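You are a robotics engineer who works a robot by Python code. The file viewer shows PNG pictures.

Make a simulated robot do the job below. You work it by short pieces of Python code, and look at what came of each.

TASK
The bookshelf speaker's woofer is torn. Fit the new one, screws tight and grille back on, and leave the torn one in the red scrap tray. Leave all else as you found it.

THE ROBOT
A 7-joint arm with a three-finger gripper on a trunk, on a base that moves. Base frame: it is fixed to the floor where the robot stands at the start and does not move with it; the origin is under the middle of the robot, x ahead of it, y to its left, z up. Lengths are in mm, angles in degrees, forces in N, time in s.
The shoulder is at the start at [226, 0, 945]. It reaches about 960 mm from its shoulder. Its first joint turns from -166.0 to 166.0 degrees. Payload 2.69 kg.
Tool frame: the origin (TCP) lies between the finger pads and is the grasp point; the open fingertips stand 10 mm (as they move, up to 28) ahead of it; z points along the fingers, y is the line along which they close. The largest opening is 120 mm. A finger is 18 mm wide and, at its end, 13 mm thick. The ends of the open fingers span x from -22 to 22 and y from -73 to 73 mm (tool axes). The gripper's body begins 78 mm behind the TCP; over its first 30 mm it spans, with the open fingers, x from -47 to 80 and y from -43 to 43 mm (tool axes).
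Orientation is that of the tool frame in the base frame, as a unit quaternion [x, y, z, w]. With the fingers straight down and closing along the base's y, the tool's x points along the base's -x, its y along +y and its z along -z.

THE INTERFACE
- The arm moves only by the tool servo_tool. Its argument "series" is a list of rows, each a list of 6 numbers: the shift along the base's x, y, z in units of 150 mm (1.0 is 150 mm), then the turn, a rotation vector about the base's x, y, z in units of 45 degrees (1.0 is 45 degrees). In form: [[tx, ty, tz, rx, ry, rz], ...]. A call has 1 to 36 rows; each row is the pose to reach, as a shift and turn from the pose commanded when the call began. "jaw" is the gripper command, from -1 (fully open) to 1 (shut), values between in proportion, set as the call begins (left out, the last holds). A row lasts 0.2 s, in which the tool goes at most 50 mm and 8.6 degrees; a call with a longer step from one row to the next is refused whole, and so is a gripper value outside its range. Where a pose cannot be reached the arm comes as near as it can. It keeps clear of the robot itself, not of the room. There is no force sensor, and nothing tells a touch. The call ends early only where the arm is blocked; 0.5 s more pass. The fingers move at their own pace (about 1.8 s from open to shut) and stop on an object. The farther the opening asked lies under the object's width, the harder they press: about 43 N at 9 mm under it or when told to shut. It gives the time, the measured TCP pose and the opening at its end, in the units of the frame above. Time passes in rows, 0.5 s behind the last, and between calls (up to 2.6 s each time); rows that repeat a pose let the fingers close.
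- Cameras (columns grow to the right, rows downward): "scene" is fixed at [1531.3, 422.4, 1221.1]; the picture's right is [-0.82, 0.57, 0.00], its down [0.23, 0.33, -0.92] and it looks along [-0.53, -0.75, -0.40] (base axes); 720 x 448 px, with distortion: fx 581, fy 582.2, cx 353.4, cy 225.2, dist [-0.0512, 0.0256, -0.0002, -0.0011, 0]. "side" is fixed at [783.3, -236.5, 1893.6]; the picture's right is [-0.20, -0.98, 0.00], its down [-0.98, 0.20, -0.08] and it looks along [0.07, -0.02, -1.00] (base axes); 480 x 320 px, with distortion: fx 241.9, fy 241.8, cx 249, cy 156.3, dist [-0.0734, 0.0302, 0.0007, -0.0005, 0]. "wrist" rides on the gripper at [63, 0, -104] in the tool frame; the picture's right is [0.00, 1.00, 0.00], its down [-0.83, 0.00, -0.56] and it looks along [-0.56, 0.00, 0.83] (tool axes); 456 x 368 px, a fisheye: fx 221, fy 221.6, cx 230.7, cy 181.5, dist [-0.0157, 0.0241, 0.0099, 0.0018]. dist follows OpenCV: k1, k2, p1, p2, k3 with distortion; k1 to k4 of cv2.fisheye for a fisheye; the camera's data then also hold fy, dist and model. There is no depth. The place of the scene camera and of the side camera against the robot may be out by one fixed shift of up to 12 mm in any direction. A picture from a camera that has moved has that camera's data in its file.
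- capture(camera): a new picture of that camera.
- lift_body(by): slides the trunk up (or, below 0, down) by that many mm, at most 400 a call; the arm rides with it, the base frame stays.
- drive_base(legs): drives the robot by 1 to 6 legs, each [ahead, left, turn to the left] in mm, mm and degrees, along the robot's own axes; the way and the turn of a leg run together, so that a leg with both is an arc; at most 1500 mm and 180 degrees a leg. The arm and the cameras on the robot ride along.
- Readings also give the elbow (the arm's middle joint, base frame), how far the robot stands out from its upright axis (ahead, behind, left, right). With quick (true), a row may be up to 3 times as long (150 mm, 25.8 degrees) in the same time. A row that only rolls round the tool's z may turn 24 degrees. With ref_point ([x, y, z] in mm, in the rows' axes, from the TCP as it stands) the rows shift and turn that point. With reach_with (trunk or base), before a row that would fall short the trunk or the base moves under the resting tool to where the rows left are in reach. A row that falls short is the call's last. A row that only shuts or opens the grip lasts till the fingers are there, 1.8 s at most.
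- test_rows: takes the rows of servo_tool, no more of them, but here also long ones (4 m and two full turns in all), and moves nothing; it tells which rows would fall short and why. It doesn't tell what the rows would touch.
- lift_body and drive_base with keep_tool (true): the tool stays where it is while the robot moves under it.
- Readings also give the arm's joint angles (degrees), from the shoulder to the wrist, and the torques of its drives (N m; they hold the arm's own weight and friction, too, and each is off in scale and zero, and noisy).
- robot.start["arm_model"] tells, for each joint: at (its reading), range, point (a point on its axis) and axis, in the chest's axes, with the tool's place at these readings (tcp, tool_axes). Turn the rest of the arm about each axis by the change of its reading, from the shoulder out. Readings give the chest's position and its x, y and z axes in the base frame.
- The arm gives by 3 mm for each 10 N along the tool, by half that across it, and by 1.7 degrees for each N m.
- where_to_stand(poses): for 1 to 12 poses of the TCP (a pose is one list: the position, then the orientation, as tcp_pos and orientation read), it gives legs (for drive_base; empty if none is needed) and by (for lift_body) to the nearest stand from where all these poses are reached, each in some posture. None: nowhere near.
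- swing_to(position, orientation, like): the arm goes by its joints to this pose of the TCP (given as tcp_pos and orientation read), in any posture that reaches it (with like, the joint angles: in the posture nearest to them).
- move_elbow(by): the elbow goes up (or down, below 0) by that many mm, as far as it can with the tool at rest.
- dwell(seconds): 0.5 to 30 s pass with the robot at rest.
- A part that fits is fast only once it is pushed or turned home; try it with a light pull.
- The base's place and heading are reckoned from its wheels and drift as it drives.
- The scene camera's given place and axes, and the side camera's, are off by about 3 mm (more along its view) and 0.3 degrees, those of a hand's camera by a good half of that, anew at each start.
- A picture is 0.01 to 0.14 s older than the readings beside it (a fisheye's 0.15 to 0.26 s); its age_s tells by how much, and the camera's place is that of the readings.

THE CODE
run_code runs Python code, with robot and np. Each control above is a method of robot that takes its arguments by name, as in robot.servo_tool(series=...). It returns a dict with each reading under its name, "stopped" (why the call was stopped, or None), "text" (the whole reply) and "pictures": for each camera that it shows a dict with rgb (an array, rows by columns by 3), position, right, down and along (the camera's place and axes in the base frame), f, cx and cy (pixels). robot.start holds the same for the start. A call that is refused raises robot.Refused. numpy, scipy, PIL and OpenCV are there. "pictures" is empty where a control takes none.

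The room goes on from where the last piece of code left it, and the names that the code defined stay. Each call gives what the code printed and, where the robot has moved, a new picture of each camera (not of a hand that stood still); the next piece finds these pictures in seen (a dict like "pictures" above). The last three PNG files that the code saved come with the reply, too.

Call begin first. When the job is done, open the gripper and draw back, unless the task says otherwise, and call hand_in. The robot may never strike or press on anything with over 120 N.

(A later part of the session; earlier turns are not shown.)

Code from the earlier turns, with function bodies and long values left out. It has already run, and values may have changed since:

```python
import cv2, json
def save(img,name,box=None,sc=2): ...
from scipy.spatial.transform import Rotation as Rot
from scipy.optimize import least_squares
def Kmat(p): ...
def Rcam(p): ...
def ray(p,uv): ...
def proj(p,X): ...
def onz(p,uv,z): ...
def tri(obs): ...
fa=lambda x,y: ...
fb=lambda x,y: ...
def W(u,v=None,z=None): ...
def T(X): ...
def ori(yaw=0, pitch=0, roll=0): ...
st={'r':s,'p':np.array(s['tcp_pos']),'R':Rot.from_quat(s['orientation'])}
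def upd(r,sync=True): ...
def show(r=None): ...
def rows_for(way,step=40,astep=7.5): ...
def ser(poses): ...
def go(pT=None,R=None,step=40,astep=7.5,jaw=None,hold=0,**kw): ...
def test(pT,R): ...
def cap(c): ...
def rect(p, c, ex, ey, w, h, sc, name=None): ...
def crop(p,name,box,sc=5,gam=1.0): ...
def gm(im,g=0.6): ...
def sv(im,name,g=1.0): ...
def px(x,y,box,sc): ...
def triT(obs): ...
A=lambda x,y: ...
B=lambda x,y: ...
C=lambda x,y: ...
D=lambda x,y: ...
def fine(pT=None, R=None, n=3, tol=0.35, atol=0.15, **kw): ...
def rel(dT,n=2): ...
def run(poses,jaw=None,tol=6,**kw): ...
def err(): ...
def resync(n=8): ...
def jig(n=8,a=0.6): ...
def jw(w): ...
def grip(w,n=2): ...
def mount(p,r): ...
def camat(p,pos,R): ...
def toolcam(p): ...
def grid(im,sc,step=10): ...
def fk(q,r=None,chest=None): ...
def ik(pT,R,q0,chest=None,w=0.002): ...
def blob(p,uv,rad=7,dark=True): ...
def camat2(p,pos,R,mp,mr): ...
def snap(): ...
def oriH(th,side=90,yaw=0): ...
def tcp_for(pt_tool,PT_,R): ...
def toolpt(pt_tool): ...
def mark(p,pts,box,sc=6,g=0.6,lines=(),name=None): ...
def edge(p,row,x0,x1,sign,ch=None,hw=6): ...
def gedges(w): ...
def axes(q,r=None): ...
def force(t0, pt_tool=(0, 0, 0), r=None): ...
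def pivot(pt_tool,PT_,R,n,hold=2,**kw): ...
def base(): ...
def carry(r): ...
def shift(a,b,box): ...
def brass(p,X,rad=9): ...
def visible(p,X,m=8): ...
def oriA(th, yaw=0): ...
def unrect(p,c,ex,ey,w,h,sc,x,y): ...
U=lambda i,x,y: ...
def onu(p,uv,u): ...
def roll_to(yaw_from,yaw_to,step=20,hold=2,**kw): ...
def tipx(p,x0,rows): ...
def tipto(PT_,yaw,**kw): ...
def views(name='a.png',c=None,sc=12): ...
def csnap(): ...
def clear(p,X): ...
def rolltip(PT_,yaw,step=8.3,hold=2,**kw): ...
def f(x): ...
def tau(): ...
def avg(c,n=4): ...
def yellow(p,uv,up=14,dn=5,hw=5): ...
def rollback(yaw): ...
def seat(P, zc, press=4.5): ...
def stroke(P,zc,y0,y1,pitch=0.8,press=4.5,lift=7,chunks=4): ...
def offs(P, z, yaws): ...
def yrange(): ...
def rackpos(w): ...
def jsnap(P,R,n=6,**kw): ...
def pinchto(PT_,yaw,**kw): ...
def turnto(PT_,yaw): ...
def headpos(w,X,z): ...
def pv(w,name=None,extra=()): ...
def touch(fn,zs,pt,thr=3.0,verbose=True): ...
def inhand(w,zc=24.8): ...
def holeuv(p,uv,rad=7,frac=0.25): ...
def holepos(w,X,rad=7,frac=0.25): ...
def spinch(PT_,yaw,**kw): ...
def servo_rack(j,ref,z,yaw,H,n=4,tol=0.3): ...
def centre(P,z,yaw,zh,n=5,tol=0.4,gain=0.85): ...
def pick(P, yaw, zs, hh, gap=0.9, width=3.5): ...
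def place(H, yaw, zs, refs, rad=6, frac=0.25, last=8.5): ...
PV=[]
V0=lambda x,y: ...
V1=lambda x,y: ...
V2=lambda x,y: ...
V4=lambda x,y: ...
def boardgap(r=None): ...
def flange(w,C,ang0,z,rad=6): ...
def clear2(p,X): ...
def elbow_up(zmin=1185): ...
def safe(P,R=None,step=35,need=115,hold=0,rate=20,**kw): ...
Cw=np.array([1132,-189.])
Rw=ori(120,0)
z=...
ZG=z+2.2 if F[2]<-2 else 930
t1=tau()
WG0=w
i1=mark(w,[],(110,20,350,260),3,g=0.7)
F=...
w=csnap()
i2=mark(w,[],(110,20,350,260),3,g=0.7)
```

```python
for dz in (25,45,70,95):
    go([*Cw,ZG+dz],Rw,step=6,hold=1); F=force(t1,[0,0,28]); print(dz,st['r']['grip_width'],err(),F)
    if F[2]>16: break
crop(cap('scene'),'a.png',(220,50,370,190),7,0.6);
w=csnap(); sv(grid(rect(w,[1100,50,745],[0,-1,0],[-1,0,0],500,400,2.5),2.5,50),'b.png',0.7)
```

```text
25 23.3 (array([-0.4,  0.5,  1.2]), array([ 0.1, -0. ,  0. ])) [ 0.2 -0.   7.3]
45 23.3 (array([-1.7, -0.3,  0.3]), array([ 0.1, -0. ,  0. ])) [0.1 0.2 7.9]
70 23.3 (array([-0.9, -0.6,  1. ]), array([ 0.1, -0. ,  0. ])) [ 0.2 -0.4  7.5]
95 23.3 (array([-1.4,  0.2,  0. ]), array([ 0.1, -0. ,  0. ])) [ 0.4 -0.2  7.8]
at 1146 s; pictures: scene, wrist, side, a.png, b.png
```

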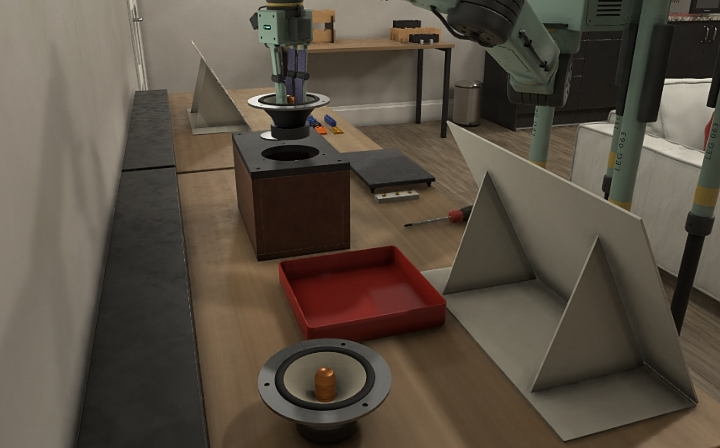

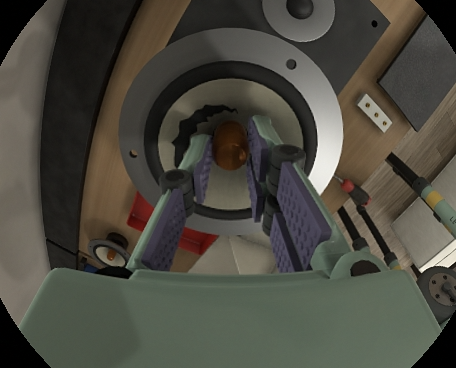

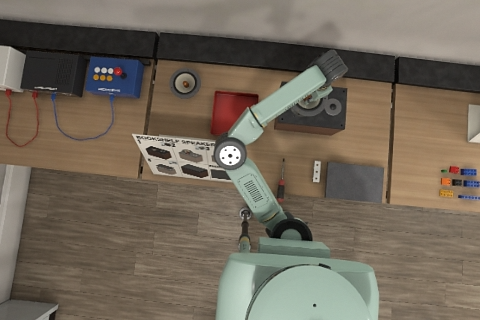

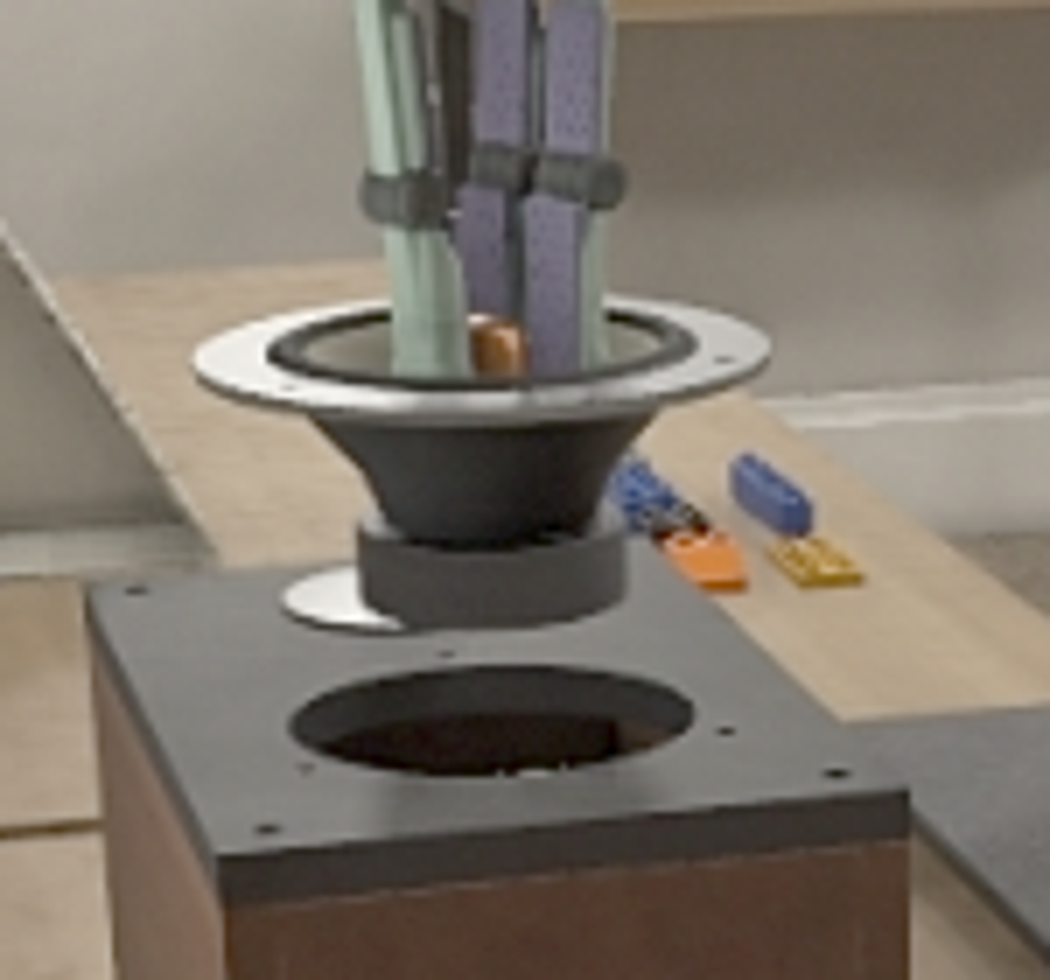

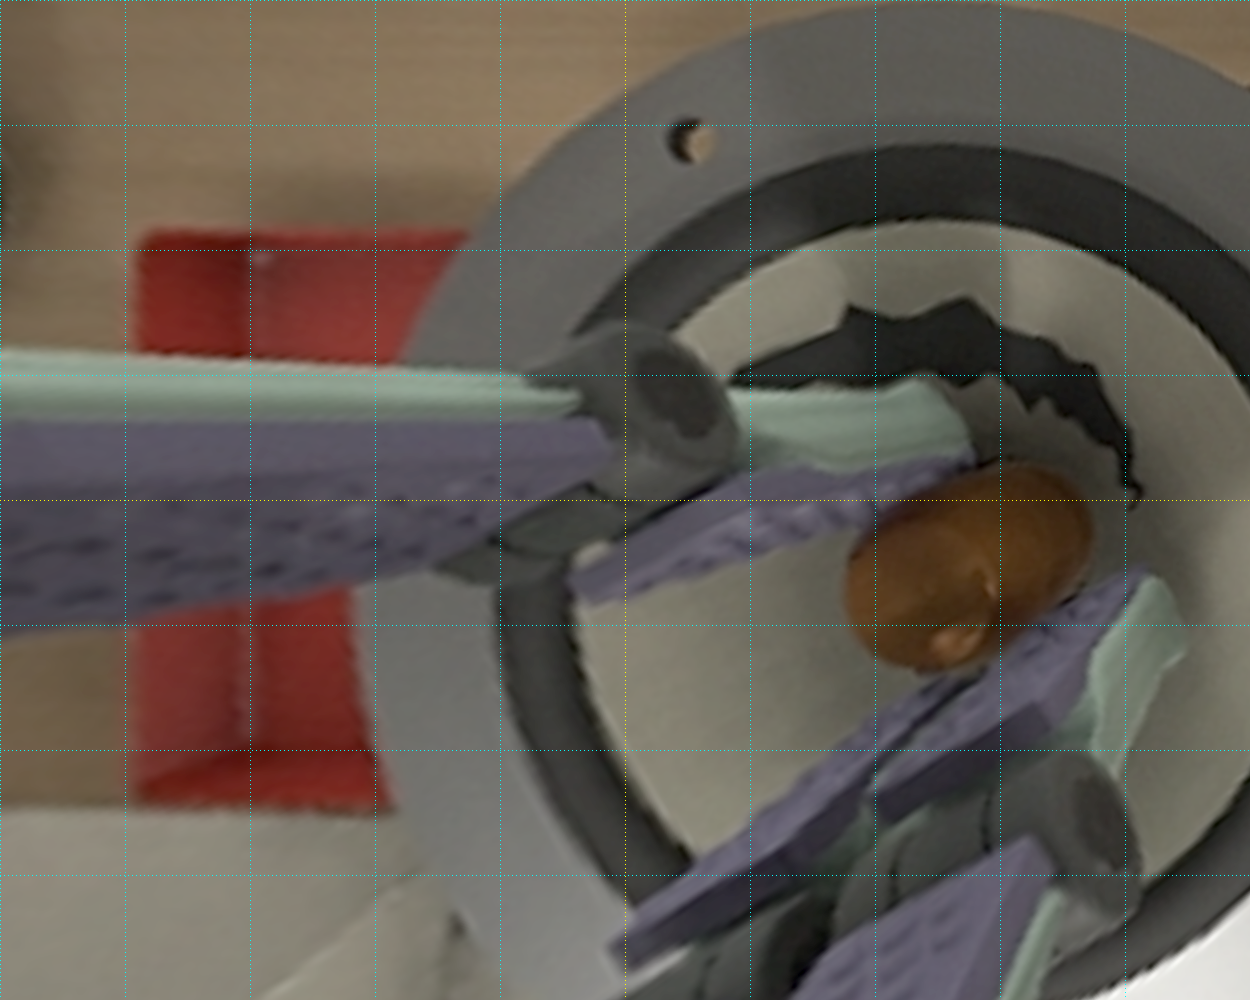

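```python
print(safe([1099,99,1020],Rw,step=60)); show()
print(safe([1099,99,900],Rw,step=30,hold=1)); show()
crop(cap('scene'),'a.png',(240,100,480,350),4,0.7);
```

```text
[249, 213, 176]
t 1153.6 T [1097.1   99.3 1019. ] ypr [120.   -0.1   0.2] grip 23.3 stopped None
   q [-75.4, 115.1, 81.9, 87.2, 64.9, 98.4, 44.7] tau [1.02, 28.13, -10.59, -4.9, -0.02, 0.09, -0.12] elbowT [ 747.1  163.6 1185.4]
[220, 133, 179]
t 1159.0 T [1098.5   99.6  899.8] ypr [120.   -0.1   0.2] grip 23.3 stopped None
   q [-76.3, 108.3, 91.0, 95.7, 71.8, 87.2, 41.4] tau [0.67, 28.17, -11.13, -4.05, -0.19, 0.03, -0.03] elbowT [ 748.2  182.9 1144. ]
at 1159 s; pictures: scene, wrist, side, a.png
```

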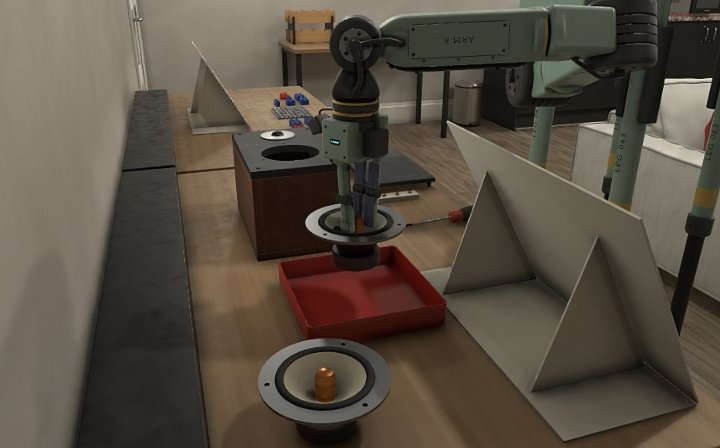

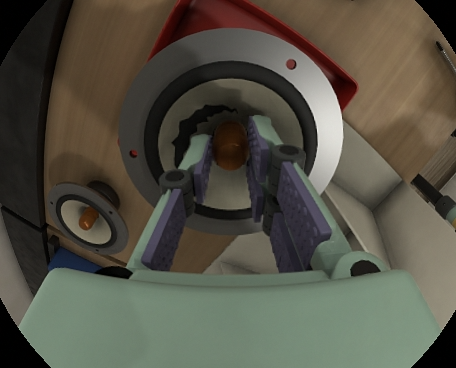

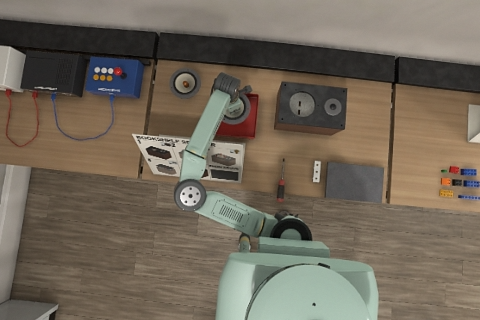

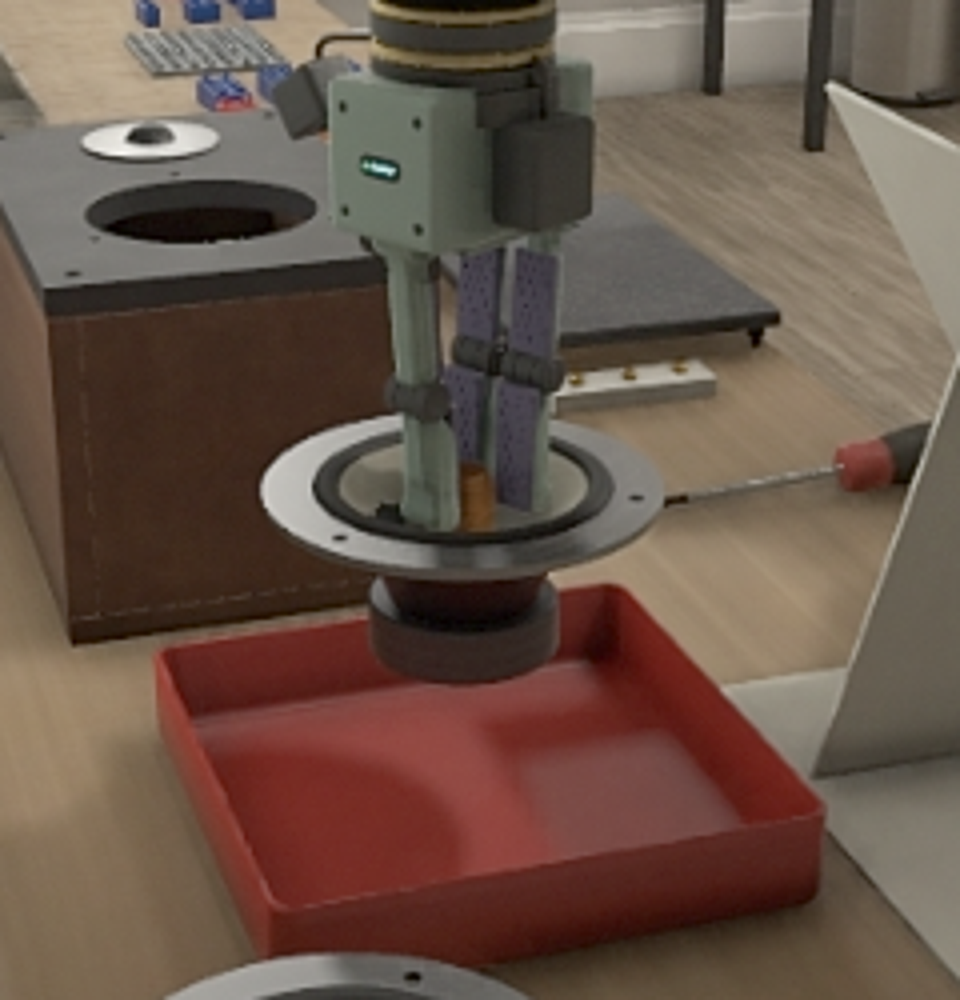

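```python
print(safe([1097,99,845],Rw,step=20,need=80,hold=1)); show()
go([1097,99,842],Rw,hold=2); t2=tau()
for z in np.arange(839,818,-1.5):
    go([1097,99,z],Rw,hold=2); F=force(t2,[0,0,28]); g=boardgap(); print(z,err(),F,g)
    if F[2]<-7 or g[1]<65: break
crop(cap('scene'),'a.png',(240,20,560,350),3,0.7);
```

```text
[235, 119, 177]
t 1163.2 T [1097.2   98.9  846.3] ypr [120.   -0.2   0.1] grip 23.3 stopped None
   q [-74.4, 114.2, 104.5, 98.1, 67.0, 73.4, 43.1] tau [-0.17, 28.09, -10.34, -5.09, -0.11, 0.02, -0.11] elbowT [ 753.4  170.9 1172.9]
839.0 (array([-0.5,  1.6,  0.1]), array([-0.3, -0. ,  0. ])) [-0.6 -0.3  1.8] [227, 108, 175]
837.5 (array([-2.7, -0.5,  0.3]), array([-0.3, -0. ,  0. ])) [-0.   0.   1.5] [222, 104, 174]
836.0 (array([-0.4, -0.7,  0.7]), array([-0.3, -0. ,  0. ])) [-0.3 -0.4  1.7] [221, 103, 175]
834.5 (array([ 0.9, -0.2,  1.2]), array([-0.3, -0. ,  0. ])) [-0.3 -0.2  0.9] [219, 101, 176]
833.0 (array([-0.8, -0.1,  1. ]), array([-0.3, -0. ,  0. ])) [-0.5 -0.3  1.5] [219, 100, 176]
831.5 (array([-1.4,  1.2,  0.3]), array([-0.3, -0. ,  0. ])) [-0.5 -0.2  1.4] [219, 99, 175]
830.0 (array([-1. , -0.5,  0.5]), array([-0.3, -0. ,  0. ])) [-0.6 -0.2  1.7] [218, 98, 175]
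828.5 (array([ 0.6, -0.1,  0.3]), array([-0.3, -0. ,  0. ])) [-0.4 -0.2  1.6] [217, 96, 175]
827.0 (array([-2.3, -0.3,  1.4]), array([-0.1, -0.1,  0. ])) [-0.2 -0.2 -0.1] [217, 96, 175]
825.5 (array([-2.2, -0.3,  2.8]), array([-0.1, -0.1,  0. ])) [ 1.9  0.3 -6.8] [217, 96, 175]
824.0 (array([-2.3, -0.5,  4.2]), array([-0. , -0.1,  0. ])) [ 0.2 -0.4 -8.4] [218, 96, 175]
at 1172 s; pictures: scene, wrist, side, a.png
```

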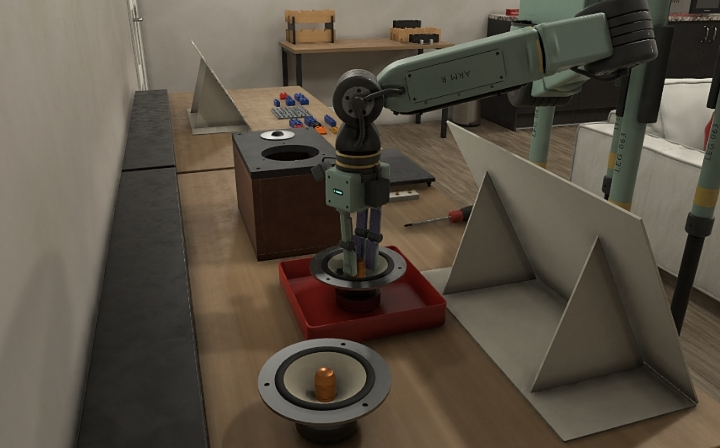

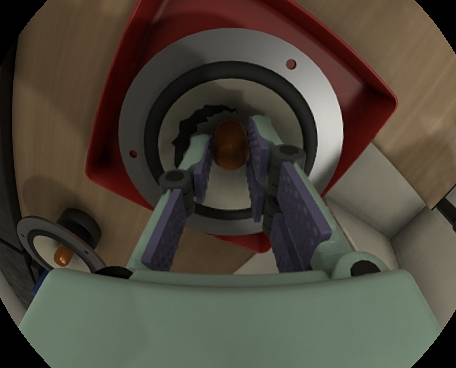

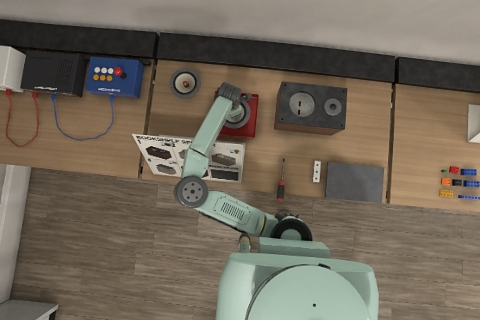

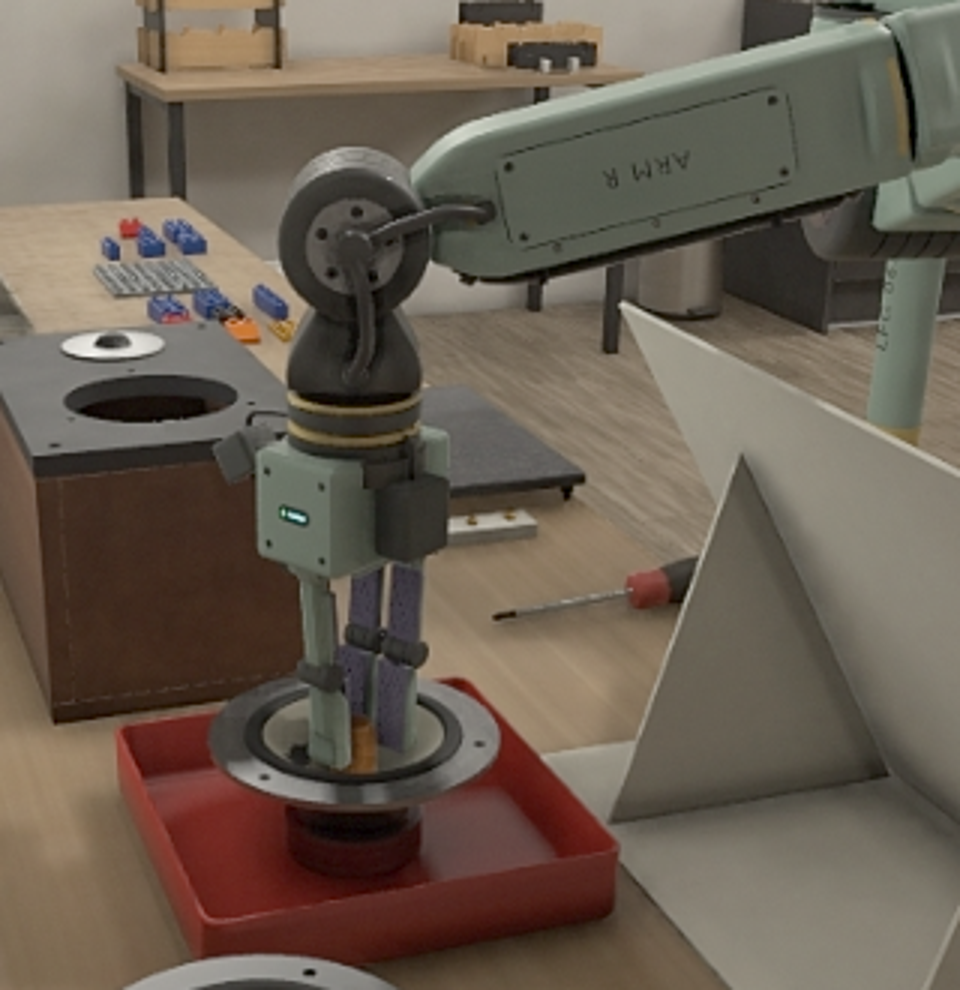

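```python
go([1096,99,826.5],Rw,hold=2); go([1096,99,829],Rw,hold=3,jaw=jw(28)); print(st['r']['grip_width'],err())
go([1096,99,860],Rw,step=6); print(safe([1099,99,1000],Rw,step=50,need=80,jaw=-1))
print(safe([1120,-190,985],ori(180,0),step=60,hold=2))
HV=[jsnap([1105,-189,965],ori(180,0),n=4)]; elbow_up(); HV.append(jsnap([1132,-189,965],ori(90,0),n=4)); print(boardgap())
sv(np.hstack([grid(rect(p,[1131,-190,909.5],[0,-1,0],[-1,0,0],200,200,4),4,50) for p in HV]),'a.png',0.6)
```

```text
27.9 (array([-0.5,  0.5,  1. ]), array([ 0.1, -0.1, -0.1]))
[239, 196, 178]
[176, 185, 301]
[132, 135, 307]
at 1198 s; pictures: scene, wrist, side, a.png
```

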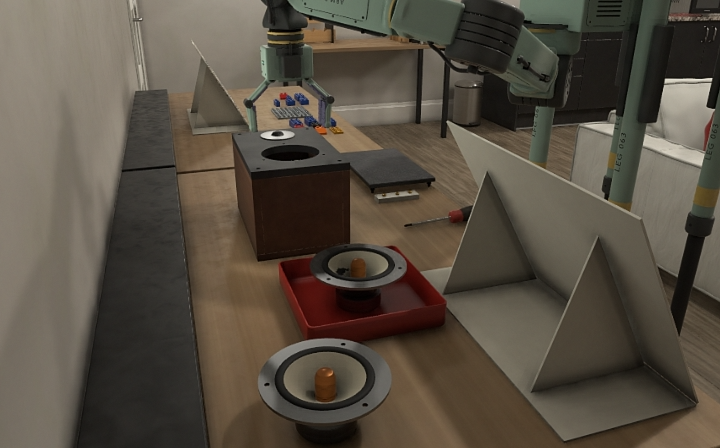

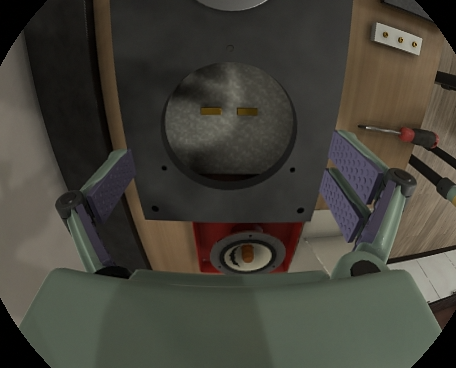

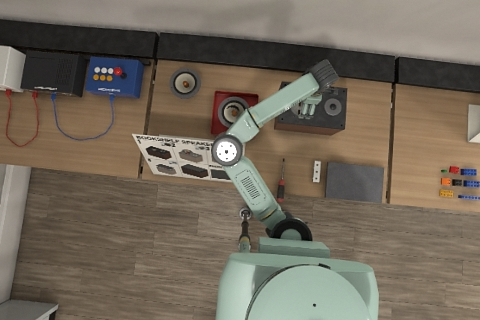

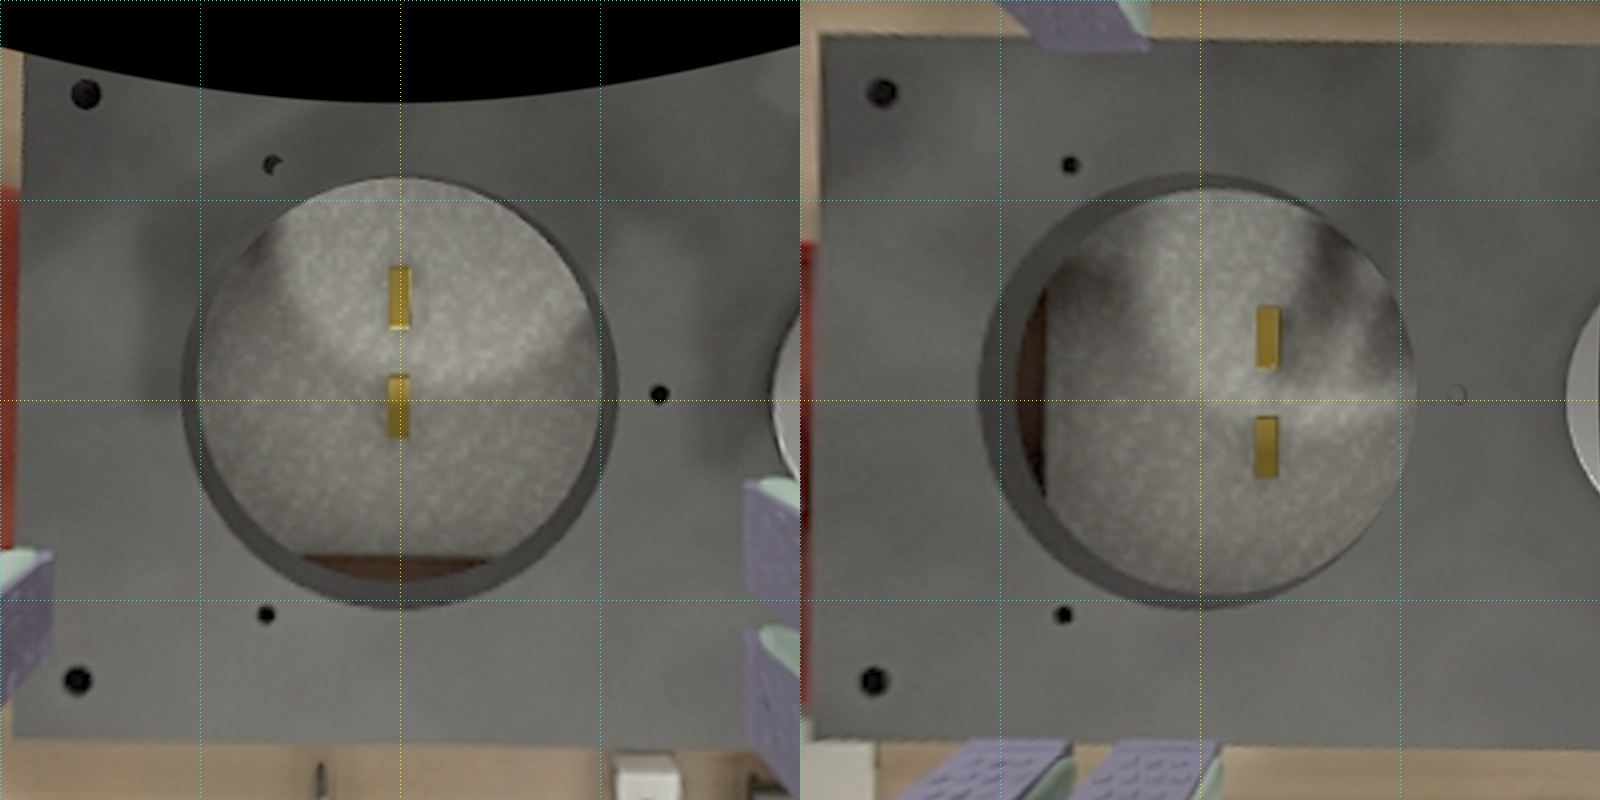

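```python
print(safe([1150,-230,1020],ori(90,0),step=60)); elbow_up(1230); show(); print(boardgap())
carry(robot.drive_base(legs=[[0,590,0]])); print(boardgap())
print(safe([1207,339,940],ori(90,0),step=40,hold=2)); jig(4); show()
w=csnap(); sv(grid(rect(w,[1207,339,807],[0,-1,0],[-1,0,0],240,240,4),4,10),'a.png',0.7)
```

```text
[169, 181, 350]
t 1200.8 T [1149.3 -229.8 1022.3] ypr [89.9 -0.2  0.1] grip 120.0 stopped None
   q [-38.7, 121.9, 88.8, 86.9, 58.0, 92.7, 40.9] tau [-0.33, 22.14, -7.37, -5.21, -0.16, 0.03, -0.02] elbowT [ 893.4   25.3 1220.9]
[200, 218, 350]
t 1205.8 T [1141.8  379.5 1021.6] ypr [90.1 -0.3  0.1] grip 120.0 stopped None
   q [-38.8, 121.8, 88.6, 86.9, 58.0, 92.7, 40.9] tau [1.03, 23.51, -7.25, -5.28, -0.1, 0.12, -0.11] elbowT [ 885.5  631.6 1219.2]
base [397.2 468.1] -16.7 chest z 1030.1 [-607.0, 6.0]
[225, 250, 221]
[175, 201, 287]
resync [ 0.7  0.5 -0.3] [0.1 0.2 0.2]
t 1213.3 T [1208.1  339.2  939.8] ypr [90.2  0.1  0.2] grip 120.0 stopped None
   q [-25.7, 112.9, 97.3, 74.9, 66.2, 89.5, 42.7] tau [0.87, 27.65, -7.47, -4.43, -0.08, 0.23, -0.05] elbowT [ 939.3  578.8 1166.8]
at 1213 s; pictures: scene, wrist, side, a.png
```

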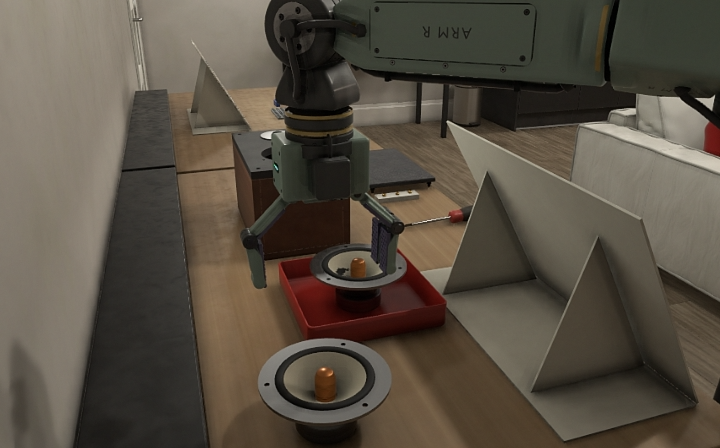

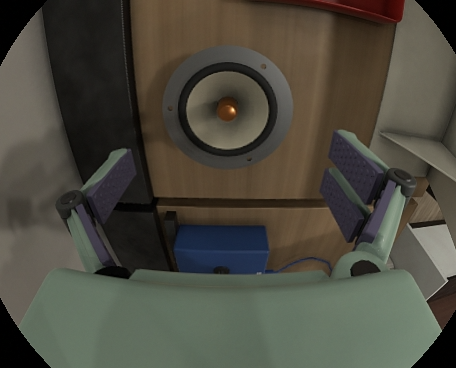

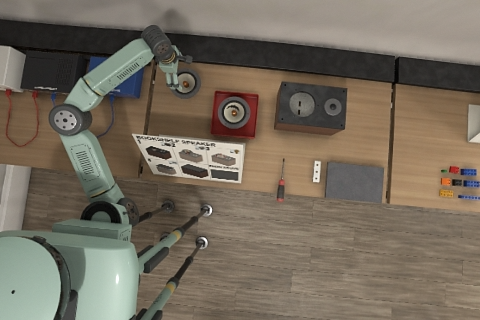

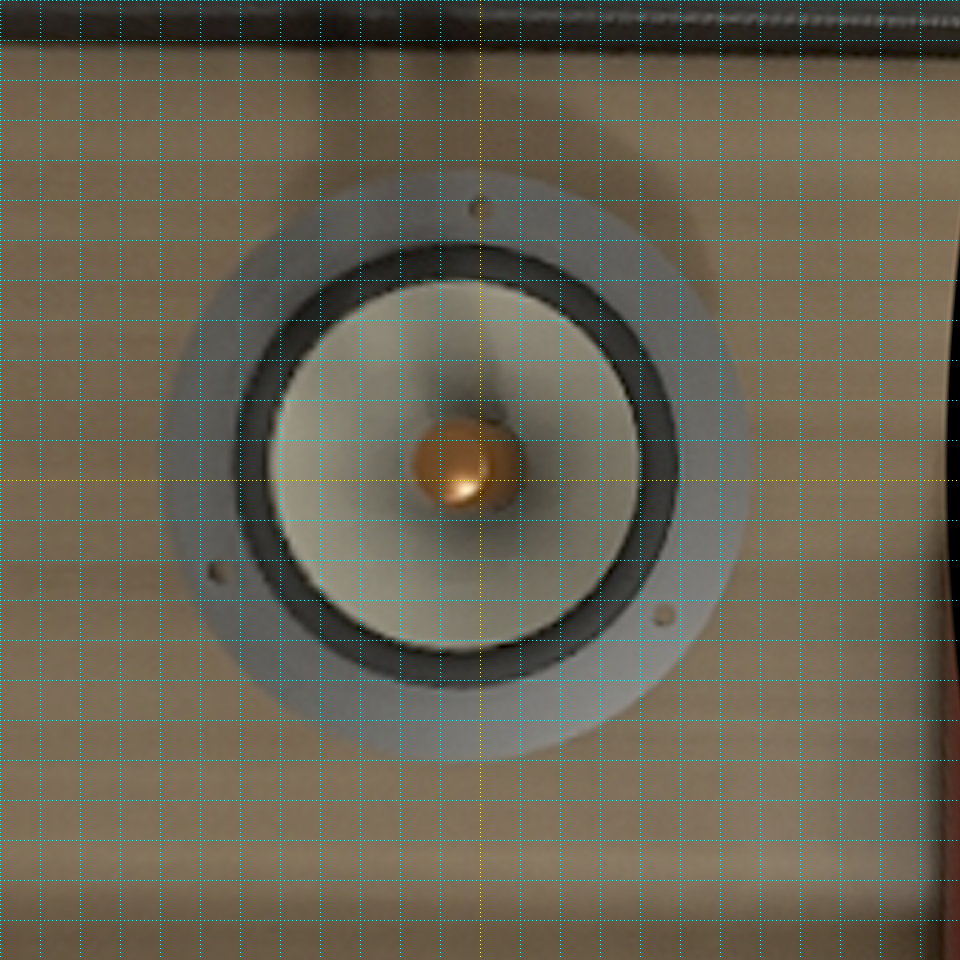

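```python
def ringfit(w,C,z,r0=46.6,sign=1,ang=np.arange(0,360,6),span=4.0,mask=None):
    # fit a circle to the light/dark step between cone and surround
    C=np.array(C,float); g=w['rgb'].astype(np.float32).mean(2)
    for it in range(2):
        pts=[]
        for a in np.radians(ang):
            rr=np.arange(r0-span,r0+span+.01,0.25); X=np.c_[C[0]+rr*np.cos(a),C[1]+rr*np.sin(a),np.full(len(rr),z)]; uv=proj(w,W(X)).astype(np.float32)
            if uv[:,1].min()<2 or uv[:,1].max()>262: continue
            pr=cv2.remap(g,uv[None,:,0],uv[None,:,1],cv2.INTER_LINEAR)[0]; d=-np.diff(pr)*sign; i=np.argmax(d)
            if (pr[:4].mean()-pr[-4:].mean())*sign<18 or i<3 or i>len(d)-4: continue
            ww=np.clip(d[i-3:i+4],0,None); r=(ww*(rr[i-3:i+4]+.125)).sum()/ww.sum(); pts.append([C[0]+r*np.cos(a),C[1]+r*np.sin(a)])
        pts=np.array(pts); o=least_squares(lambda x:np.linalg.norm(pts-x[:2],axis=1)-x[2],[*C,r0],loss='cauchy',f_scale=0.2); C=o.x[:2]
    return o.x.round(2),len(pts),np.median(np.abs(o.fun)).round(2)
print('old woofer, seated',ringfit(PV[0],[1131.5,-189.8],912.3),ringfit(PV[1],[1131.5,-189.8],912.3))
Rn=ori(54.5,0)
print(safe([1211,345,850],Rn,step=30,need=90,hold=2)); wN=jsnap([1211,345,850],Rn,n=6); print(wN['off'],boardgap())
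print(ringfit(wN,[1211,345],805.5))
sv(grid(rect(wN,[1211,345,805.5],[0,-1,0],[-1,0,0],180,180,5),5,10),'a.png',0.7)
```

```text
old woofer, seated (array([1131.4, -189.7,   46.5]), 60, np.float64(0.09)) (array([1131.1, -189.5,   46.7]), 60, np.float64(0.08))
[170, 182, 290]
(array([-0.4, -1.4, -0.3]), array([-0.2,  0. ,  0.1])) [160, 172, 291]
(array([1209.6,  344.7,   46.2]), 60, np.float64(0.07))
at 1222 s; pictures: scene, wrist, side, a.png
```

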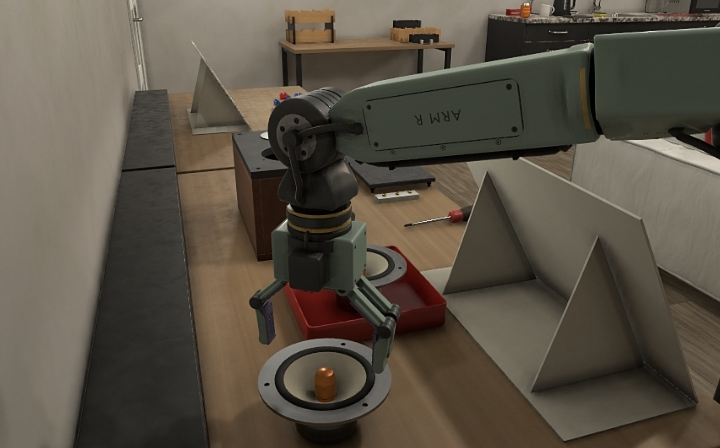

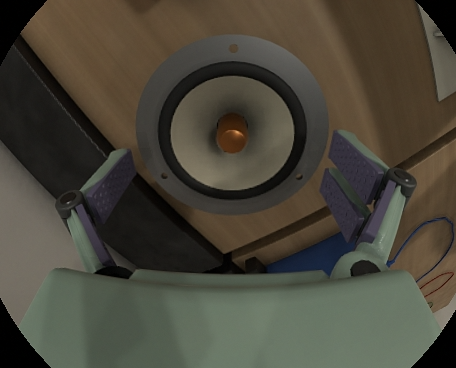

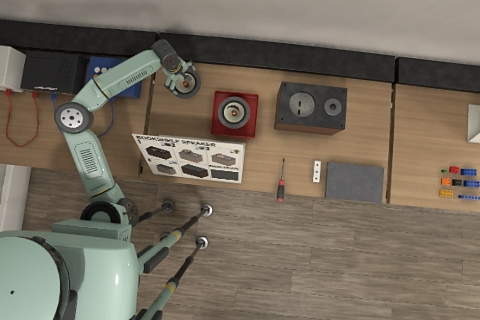

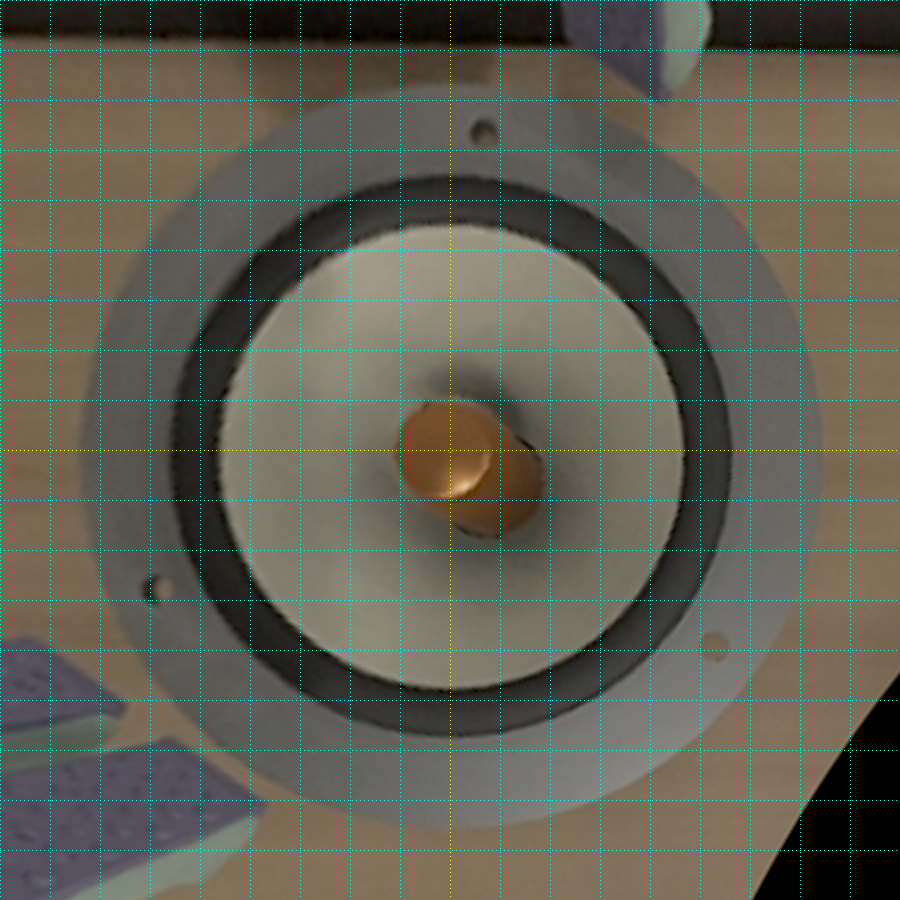

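```python
Cn=np.array([1210.3,346.5]); ZN=804.3
go([*Cn,842],Rn,jaw=jw(29),hold=6)
for z in (842,830):
    for i in range(3):
        go([*Cn,z],Rn,step=4,hold=3); w=csnap(); f_=ringfit(w,Cn,ZN,ang=np.arange(-125-75,-125+76,5)); e=f_[0][:2]-Cn; print(z,f_,e,err())
        if np.linalg.norm(e)<0.45: break
        Cn=Cn+0.8*e
t1=tau(); i1=mark(w,[[*Cn,809.7]],(170,70,290,190),5,g=0.7)
for z in (827,825.8,824.8):
    go([*Cn,z],Rn,step=2,hold=3); F=force(t1,[0,0,28]); print(z,err(),F)
    if F[2]<-1.5: break
w=csnap(); i2=mark(w,[[*Cn,809.7]],(170,70,290,190),5,g=0.7); sv(np.hstack([i1,i2]),'a.png'); print(boardgap())
```

```text
842 (array([1211.3,  347.7,   47. ]), 31, np.float64(0.05)) [1.  1.2] (array([-0.4, -2. , -0.4]), array([-0.2,  0.1, -0.3]))
842 (array([1211.3,  347.8,   47.1]), 31, np.float64(0.06)) [0.2 0.3] (array([-1.1, -1.9,  0. ]), array([-0.2,  0.1, -0.3]))
830 (array([1211.3,  346. ,   46.8]), 31, np.float64(0.04)) [ 0.2 -1.5] (array([-1.4, -1.2, -0.6]), array([-0.2,  0.1, -0.3]))
830 (array([1210.9,  346.2,   46.9]), 31, np.float64(0.05)) [-0.4 -0.1] (array([ 0.7, -1. ,  0.2]), array([-0.2,  0.1, -0.3]))
827 (array([-0.8, -2.9, -0.2]), array([-0.2,  0.1, -0.3])) [-0.1  0.   0.3]
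825.8 (array([-1.5, -2.3,  0.3]), array([-0.2,  0.1, -0.3])) [-0.  -0.  -0.2]
824.8 (array([-0.1, -2.5,  0.4]), array([-0.2,  0.1, -0.3])) [-0.  -0.   0.3]
[153, 162, 290]
at 1231 s; pictures: scene, wrist, side, a.png
```

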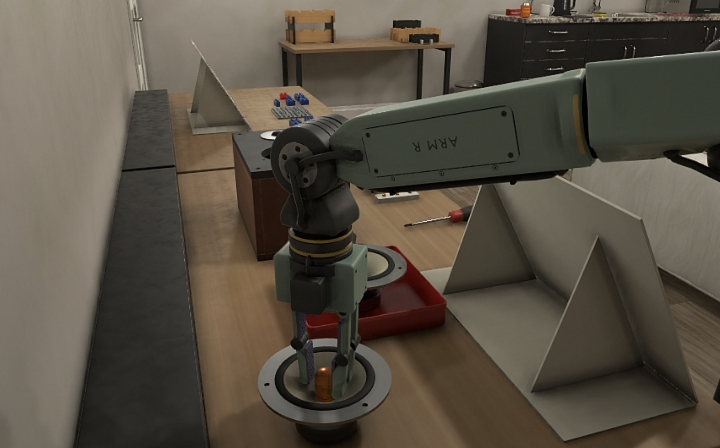

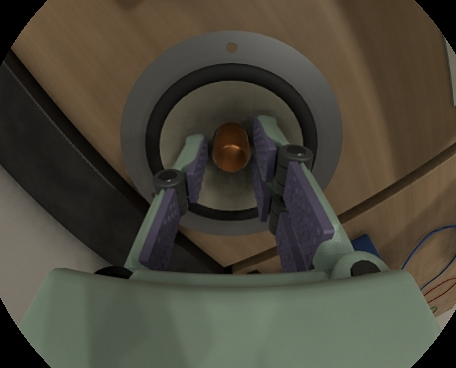

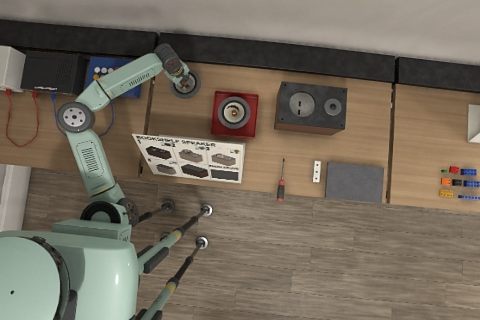

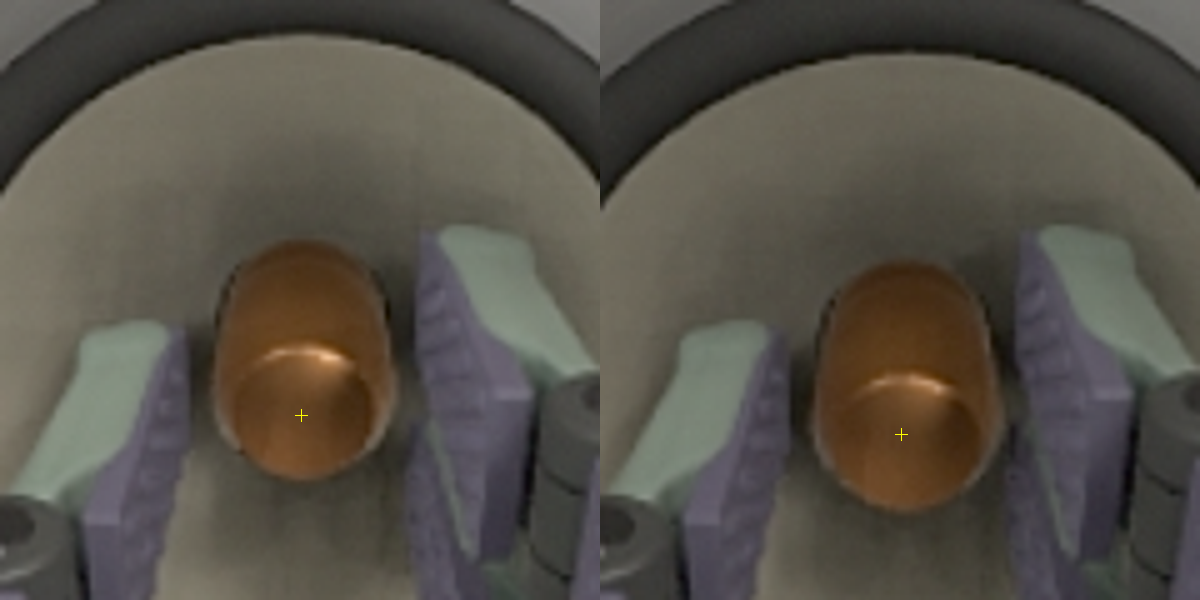

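```python
Cn=Cn+[0.3,1.3]; go([*Cn,824.6],Rn,hold=3); w=csnap(); print(ringfit(toolcam(w),[0,0],20.3,ang=np.arange(-75,76,5)),force(t1,[0,0,28]))
grip(20,3); grip(0,4); print(st['r']['grip_width'],err(),force(t1,[0,0,28]))
for dz in (2,5,12):
    go([*Cn,824.6+dz],Rn,step=1.5,hold=3); print(dz,st['r']['grip_width'],err(),force(t1,[0,0,28]))
print(safe([*Cn,930],Rn,step=50,hold=2))
w=csnap(); tw=toolcam(w); print(ringfit(tw,[0,0],20.3,ang=np.r_[np.arange(-110,111,5),170,175,180,185,190]))
print('old grip',ringfit(toolcam(WG0),[0,0],19.3,ang=np.r_[np.arange(-110,111,5),170,175,180,185,190]))
sv(grid(rect(tw,[0,0,20.3],[0,1,0],[-1,0,0],180,180,5),5,10),'a.png',0.7)
crop(cap('scene'),'b.png',(230,200,430,400),5,0.6);
```

```text
(array([ 0.8,  0.1, 47. ]), 31, np.float64(0.07)) [-0.1 -0.1  0.5]
23.4 (array([-0.6, -0.5,  0.7]), array([-0.2,  0. , -0.4])) [-0.2 -0.2  0. ]
2 23.4 (array([-0.5, -0.4, -1.3]), array([-0.1,  0.2, -0.3])) [0.  0.3 6.3]
5 23.4 (array([ 1.4, -1.3, -2.2]), array([-0.1,  0.2, -0.3])) [-0.  -0.   7.2]
12 23.4 (array([ 1. , -1.8, -1. ]), array([-0.1,  0.2, -0.3])) [0.1 0.1 7.7]
[185, 211, 291]
(array([ 0.8,  0.1, 47. ]), 44, np.float64(0.06))
old grip (array([ 0.4,  0.1, 46.9]), 44, np.float64(0.04))
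at 1241 s; pictures: scene, wrist, side, a.png, b.png
```

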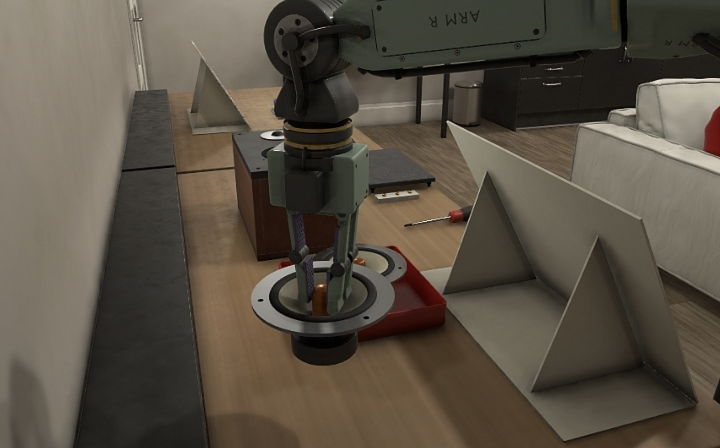

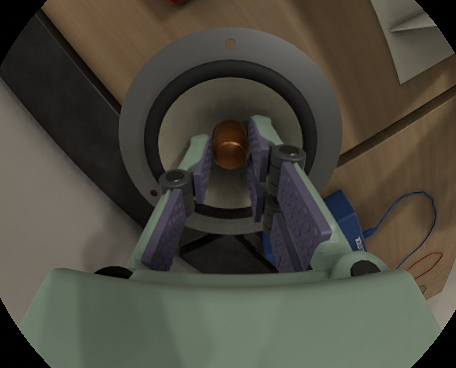

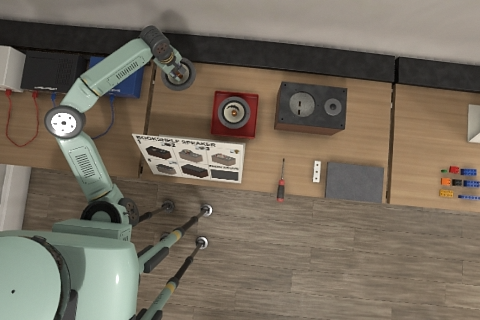

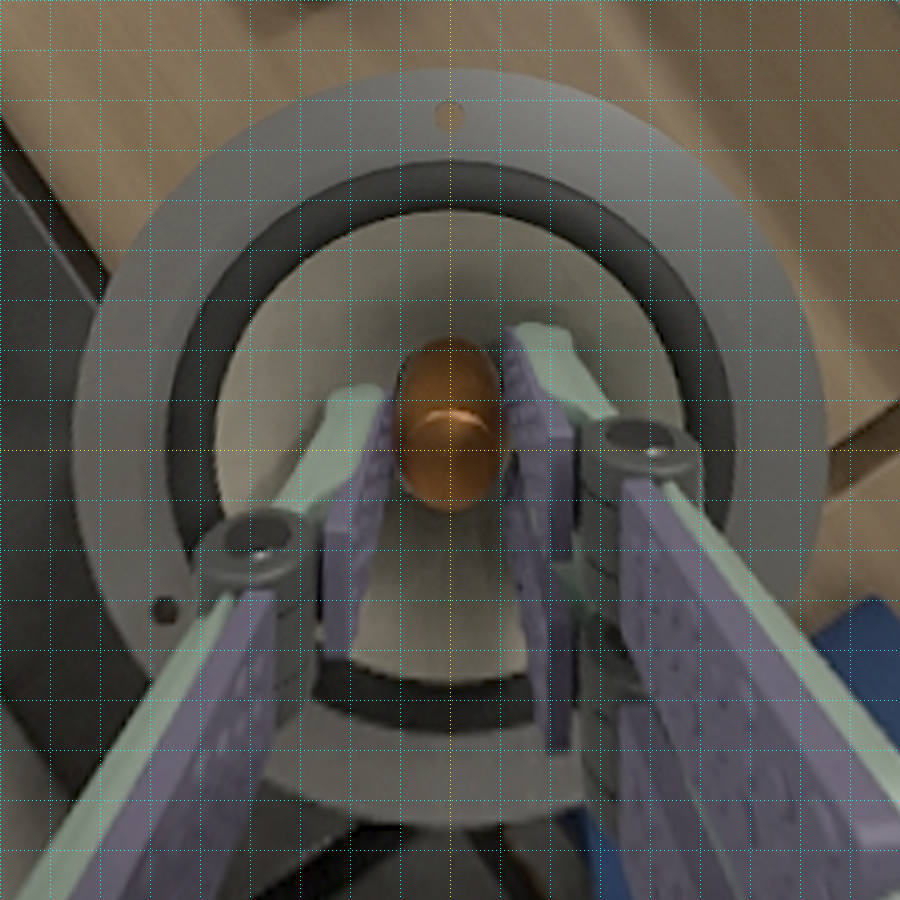

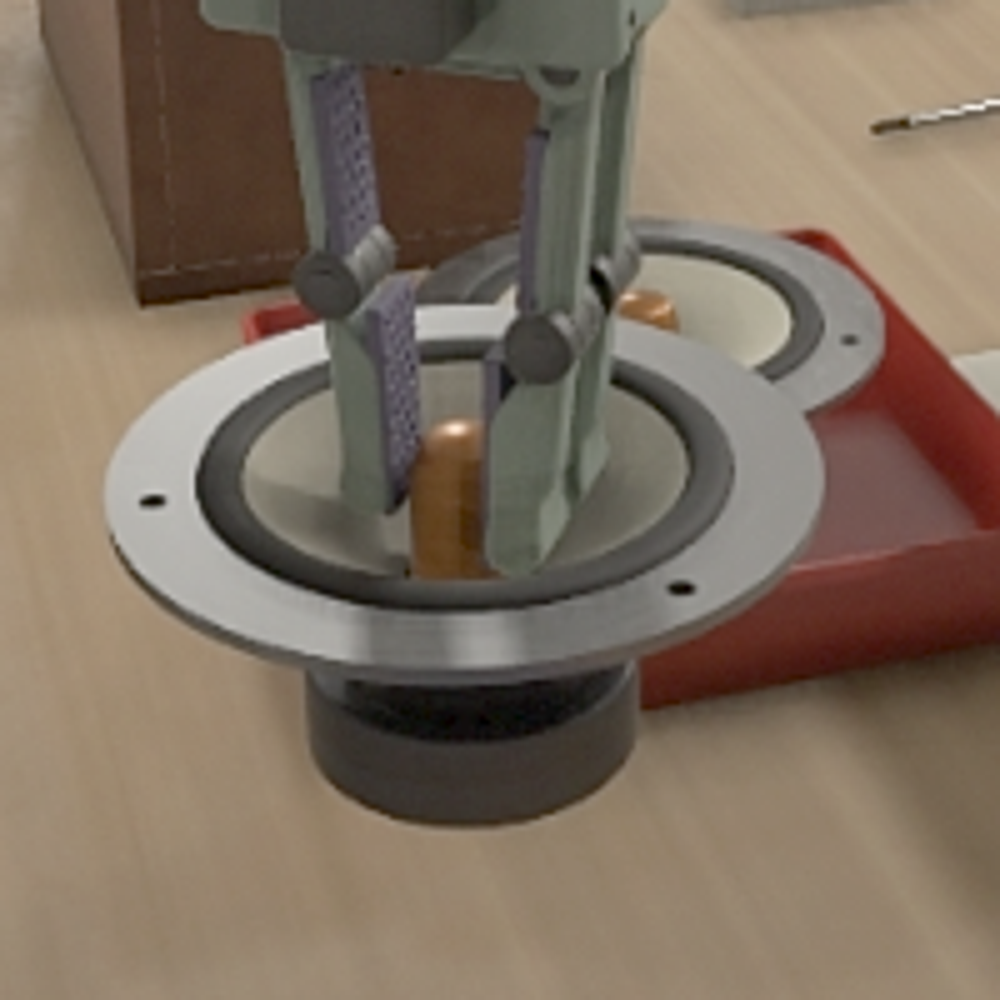

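```python
import inspect
print(st)
print(base())
```

```text
{'r': {'stopped': None, 'text': "time_s: 1241.1\ntcp_pos: [1259.9, -24.9, 930.6]\norientation: [-0.318, 0.948, 0.0, -0.002]\ngrip_width: 23.4\njoint angles: [-24.4, 120.5, 109.8, 75.2, 55.0, 81.2, 83.5]\njoint torques: [1.17, 32.09, -8.31, -7.56, -0.15, 0.02, -0.06]\nelbow: [1051.0, 269.7, 1201.4]\njoints allow a turn about the tool's z of: [90.0, -250.0]\ntrunk travel left (down, up): [-607.0, 6.0]\nrobot x, y, heading: [517.3, 330.4, -16.7]\nstands out: [863.0, 306.0, 306.0, 306.0]\nchest position: [638.9, 288.9, 1029.5]\nchest axes: [[0.9576, -0.288, -0.0007], [0.288, 0.9576, 0.0001], [0.0006, -0.0003, 1.0]]", 'time_s': 1241.1, 'tcp_pos': [1259.9, -24.9, 930.6], 'orientation': [-0.318, 0.948, 0.0, -0.002], 'grip_width': 23.4, 'joint angles': [-24.4, 120.5, 109.8, 75.2, 55.0, 81.2, 83.5], 'joint torques': [1.17, 32.09, -8.31, -7.56, -0.15, 0.02, -0.06], 'elbow': [1051.0, 269.7, 1201.4], "joints allow a turn about the tool's z of": [90.0, -250.0], 'trunk travel left (down, up)': [-607.0, 6.0], 'robot x, y, heading': [517.3, 330.4, -16.7], 'stands out': [863.0, 306.0, 306.0, 306.0], 'chest position': [638.9, 288.9, 1029.5], 'chest axes': [[0.9576, -0.288, -0.0007], [0.288, 0.9576, 0.0001], [0.0006, -0.0003, 1.0]], 'pictures': {}}, 'p': array([1260.2,  -24. ,  930. ]), 'R': Rotation.from_matrix(array([[-0.8, -0.6,  0. ],
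                            [-0.6,  0.8,  0. ],
                            [-0. ,  0. , -1. ]])), 'yaw': 120}
base [397.3 467.9] -16.7 chest z 1029.5 [-607.0, 6.0]
None
at 1241 s; pictures: none, as the robot has not moved
```

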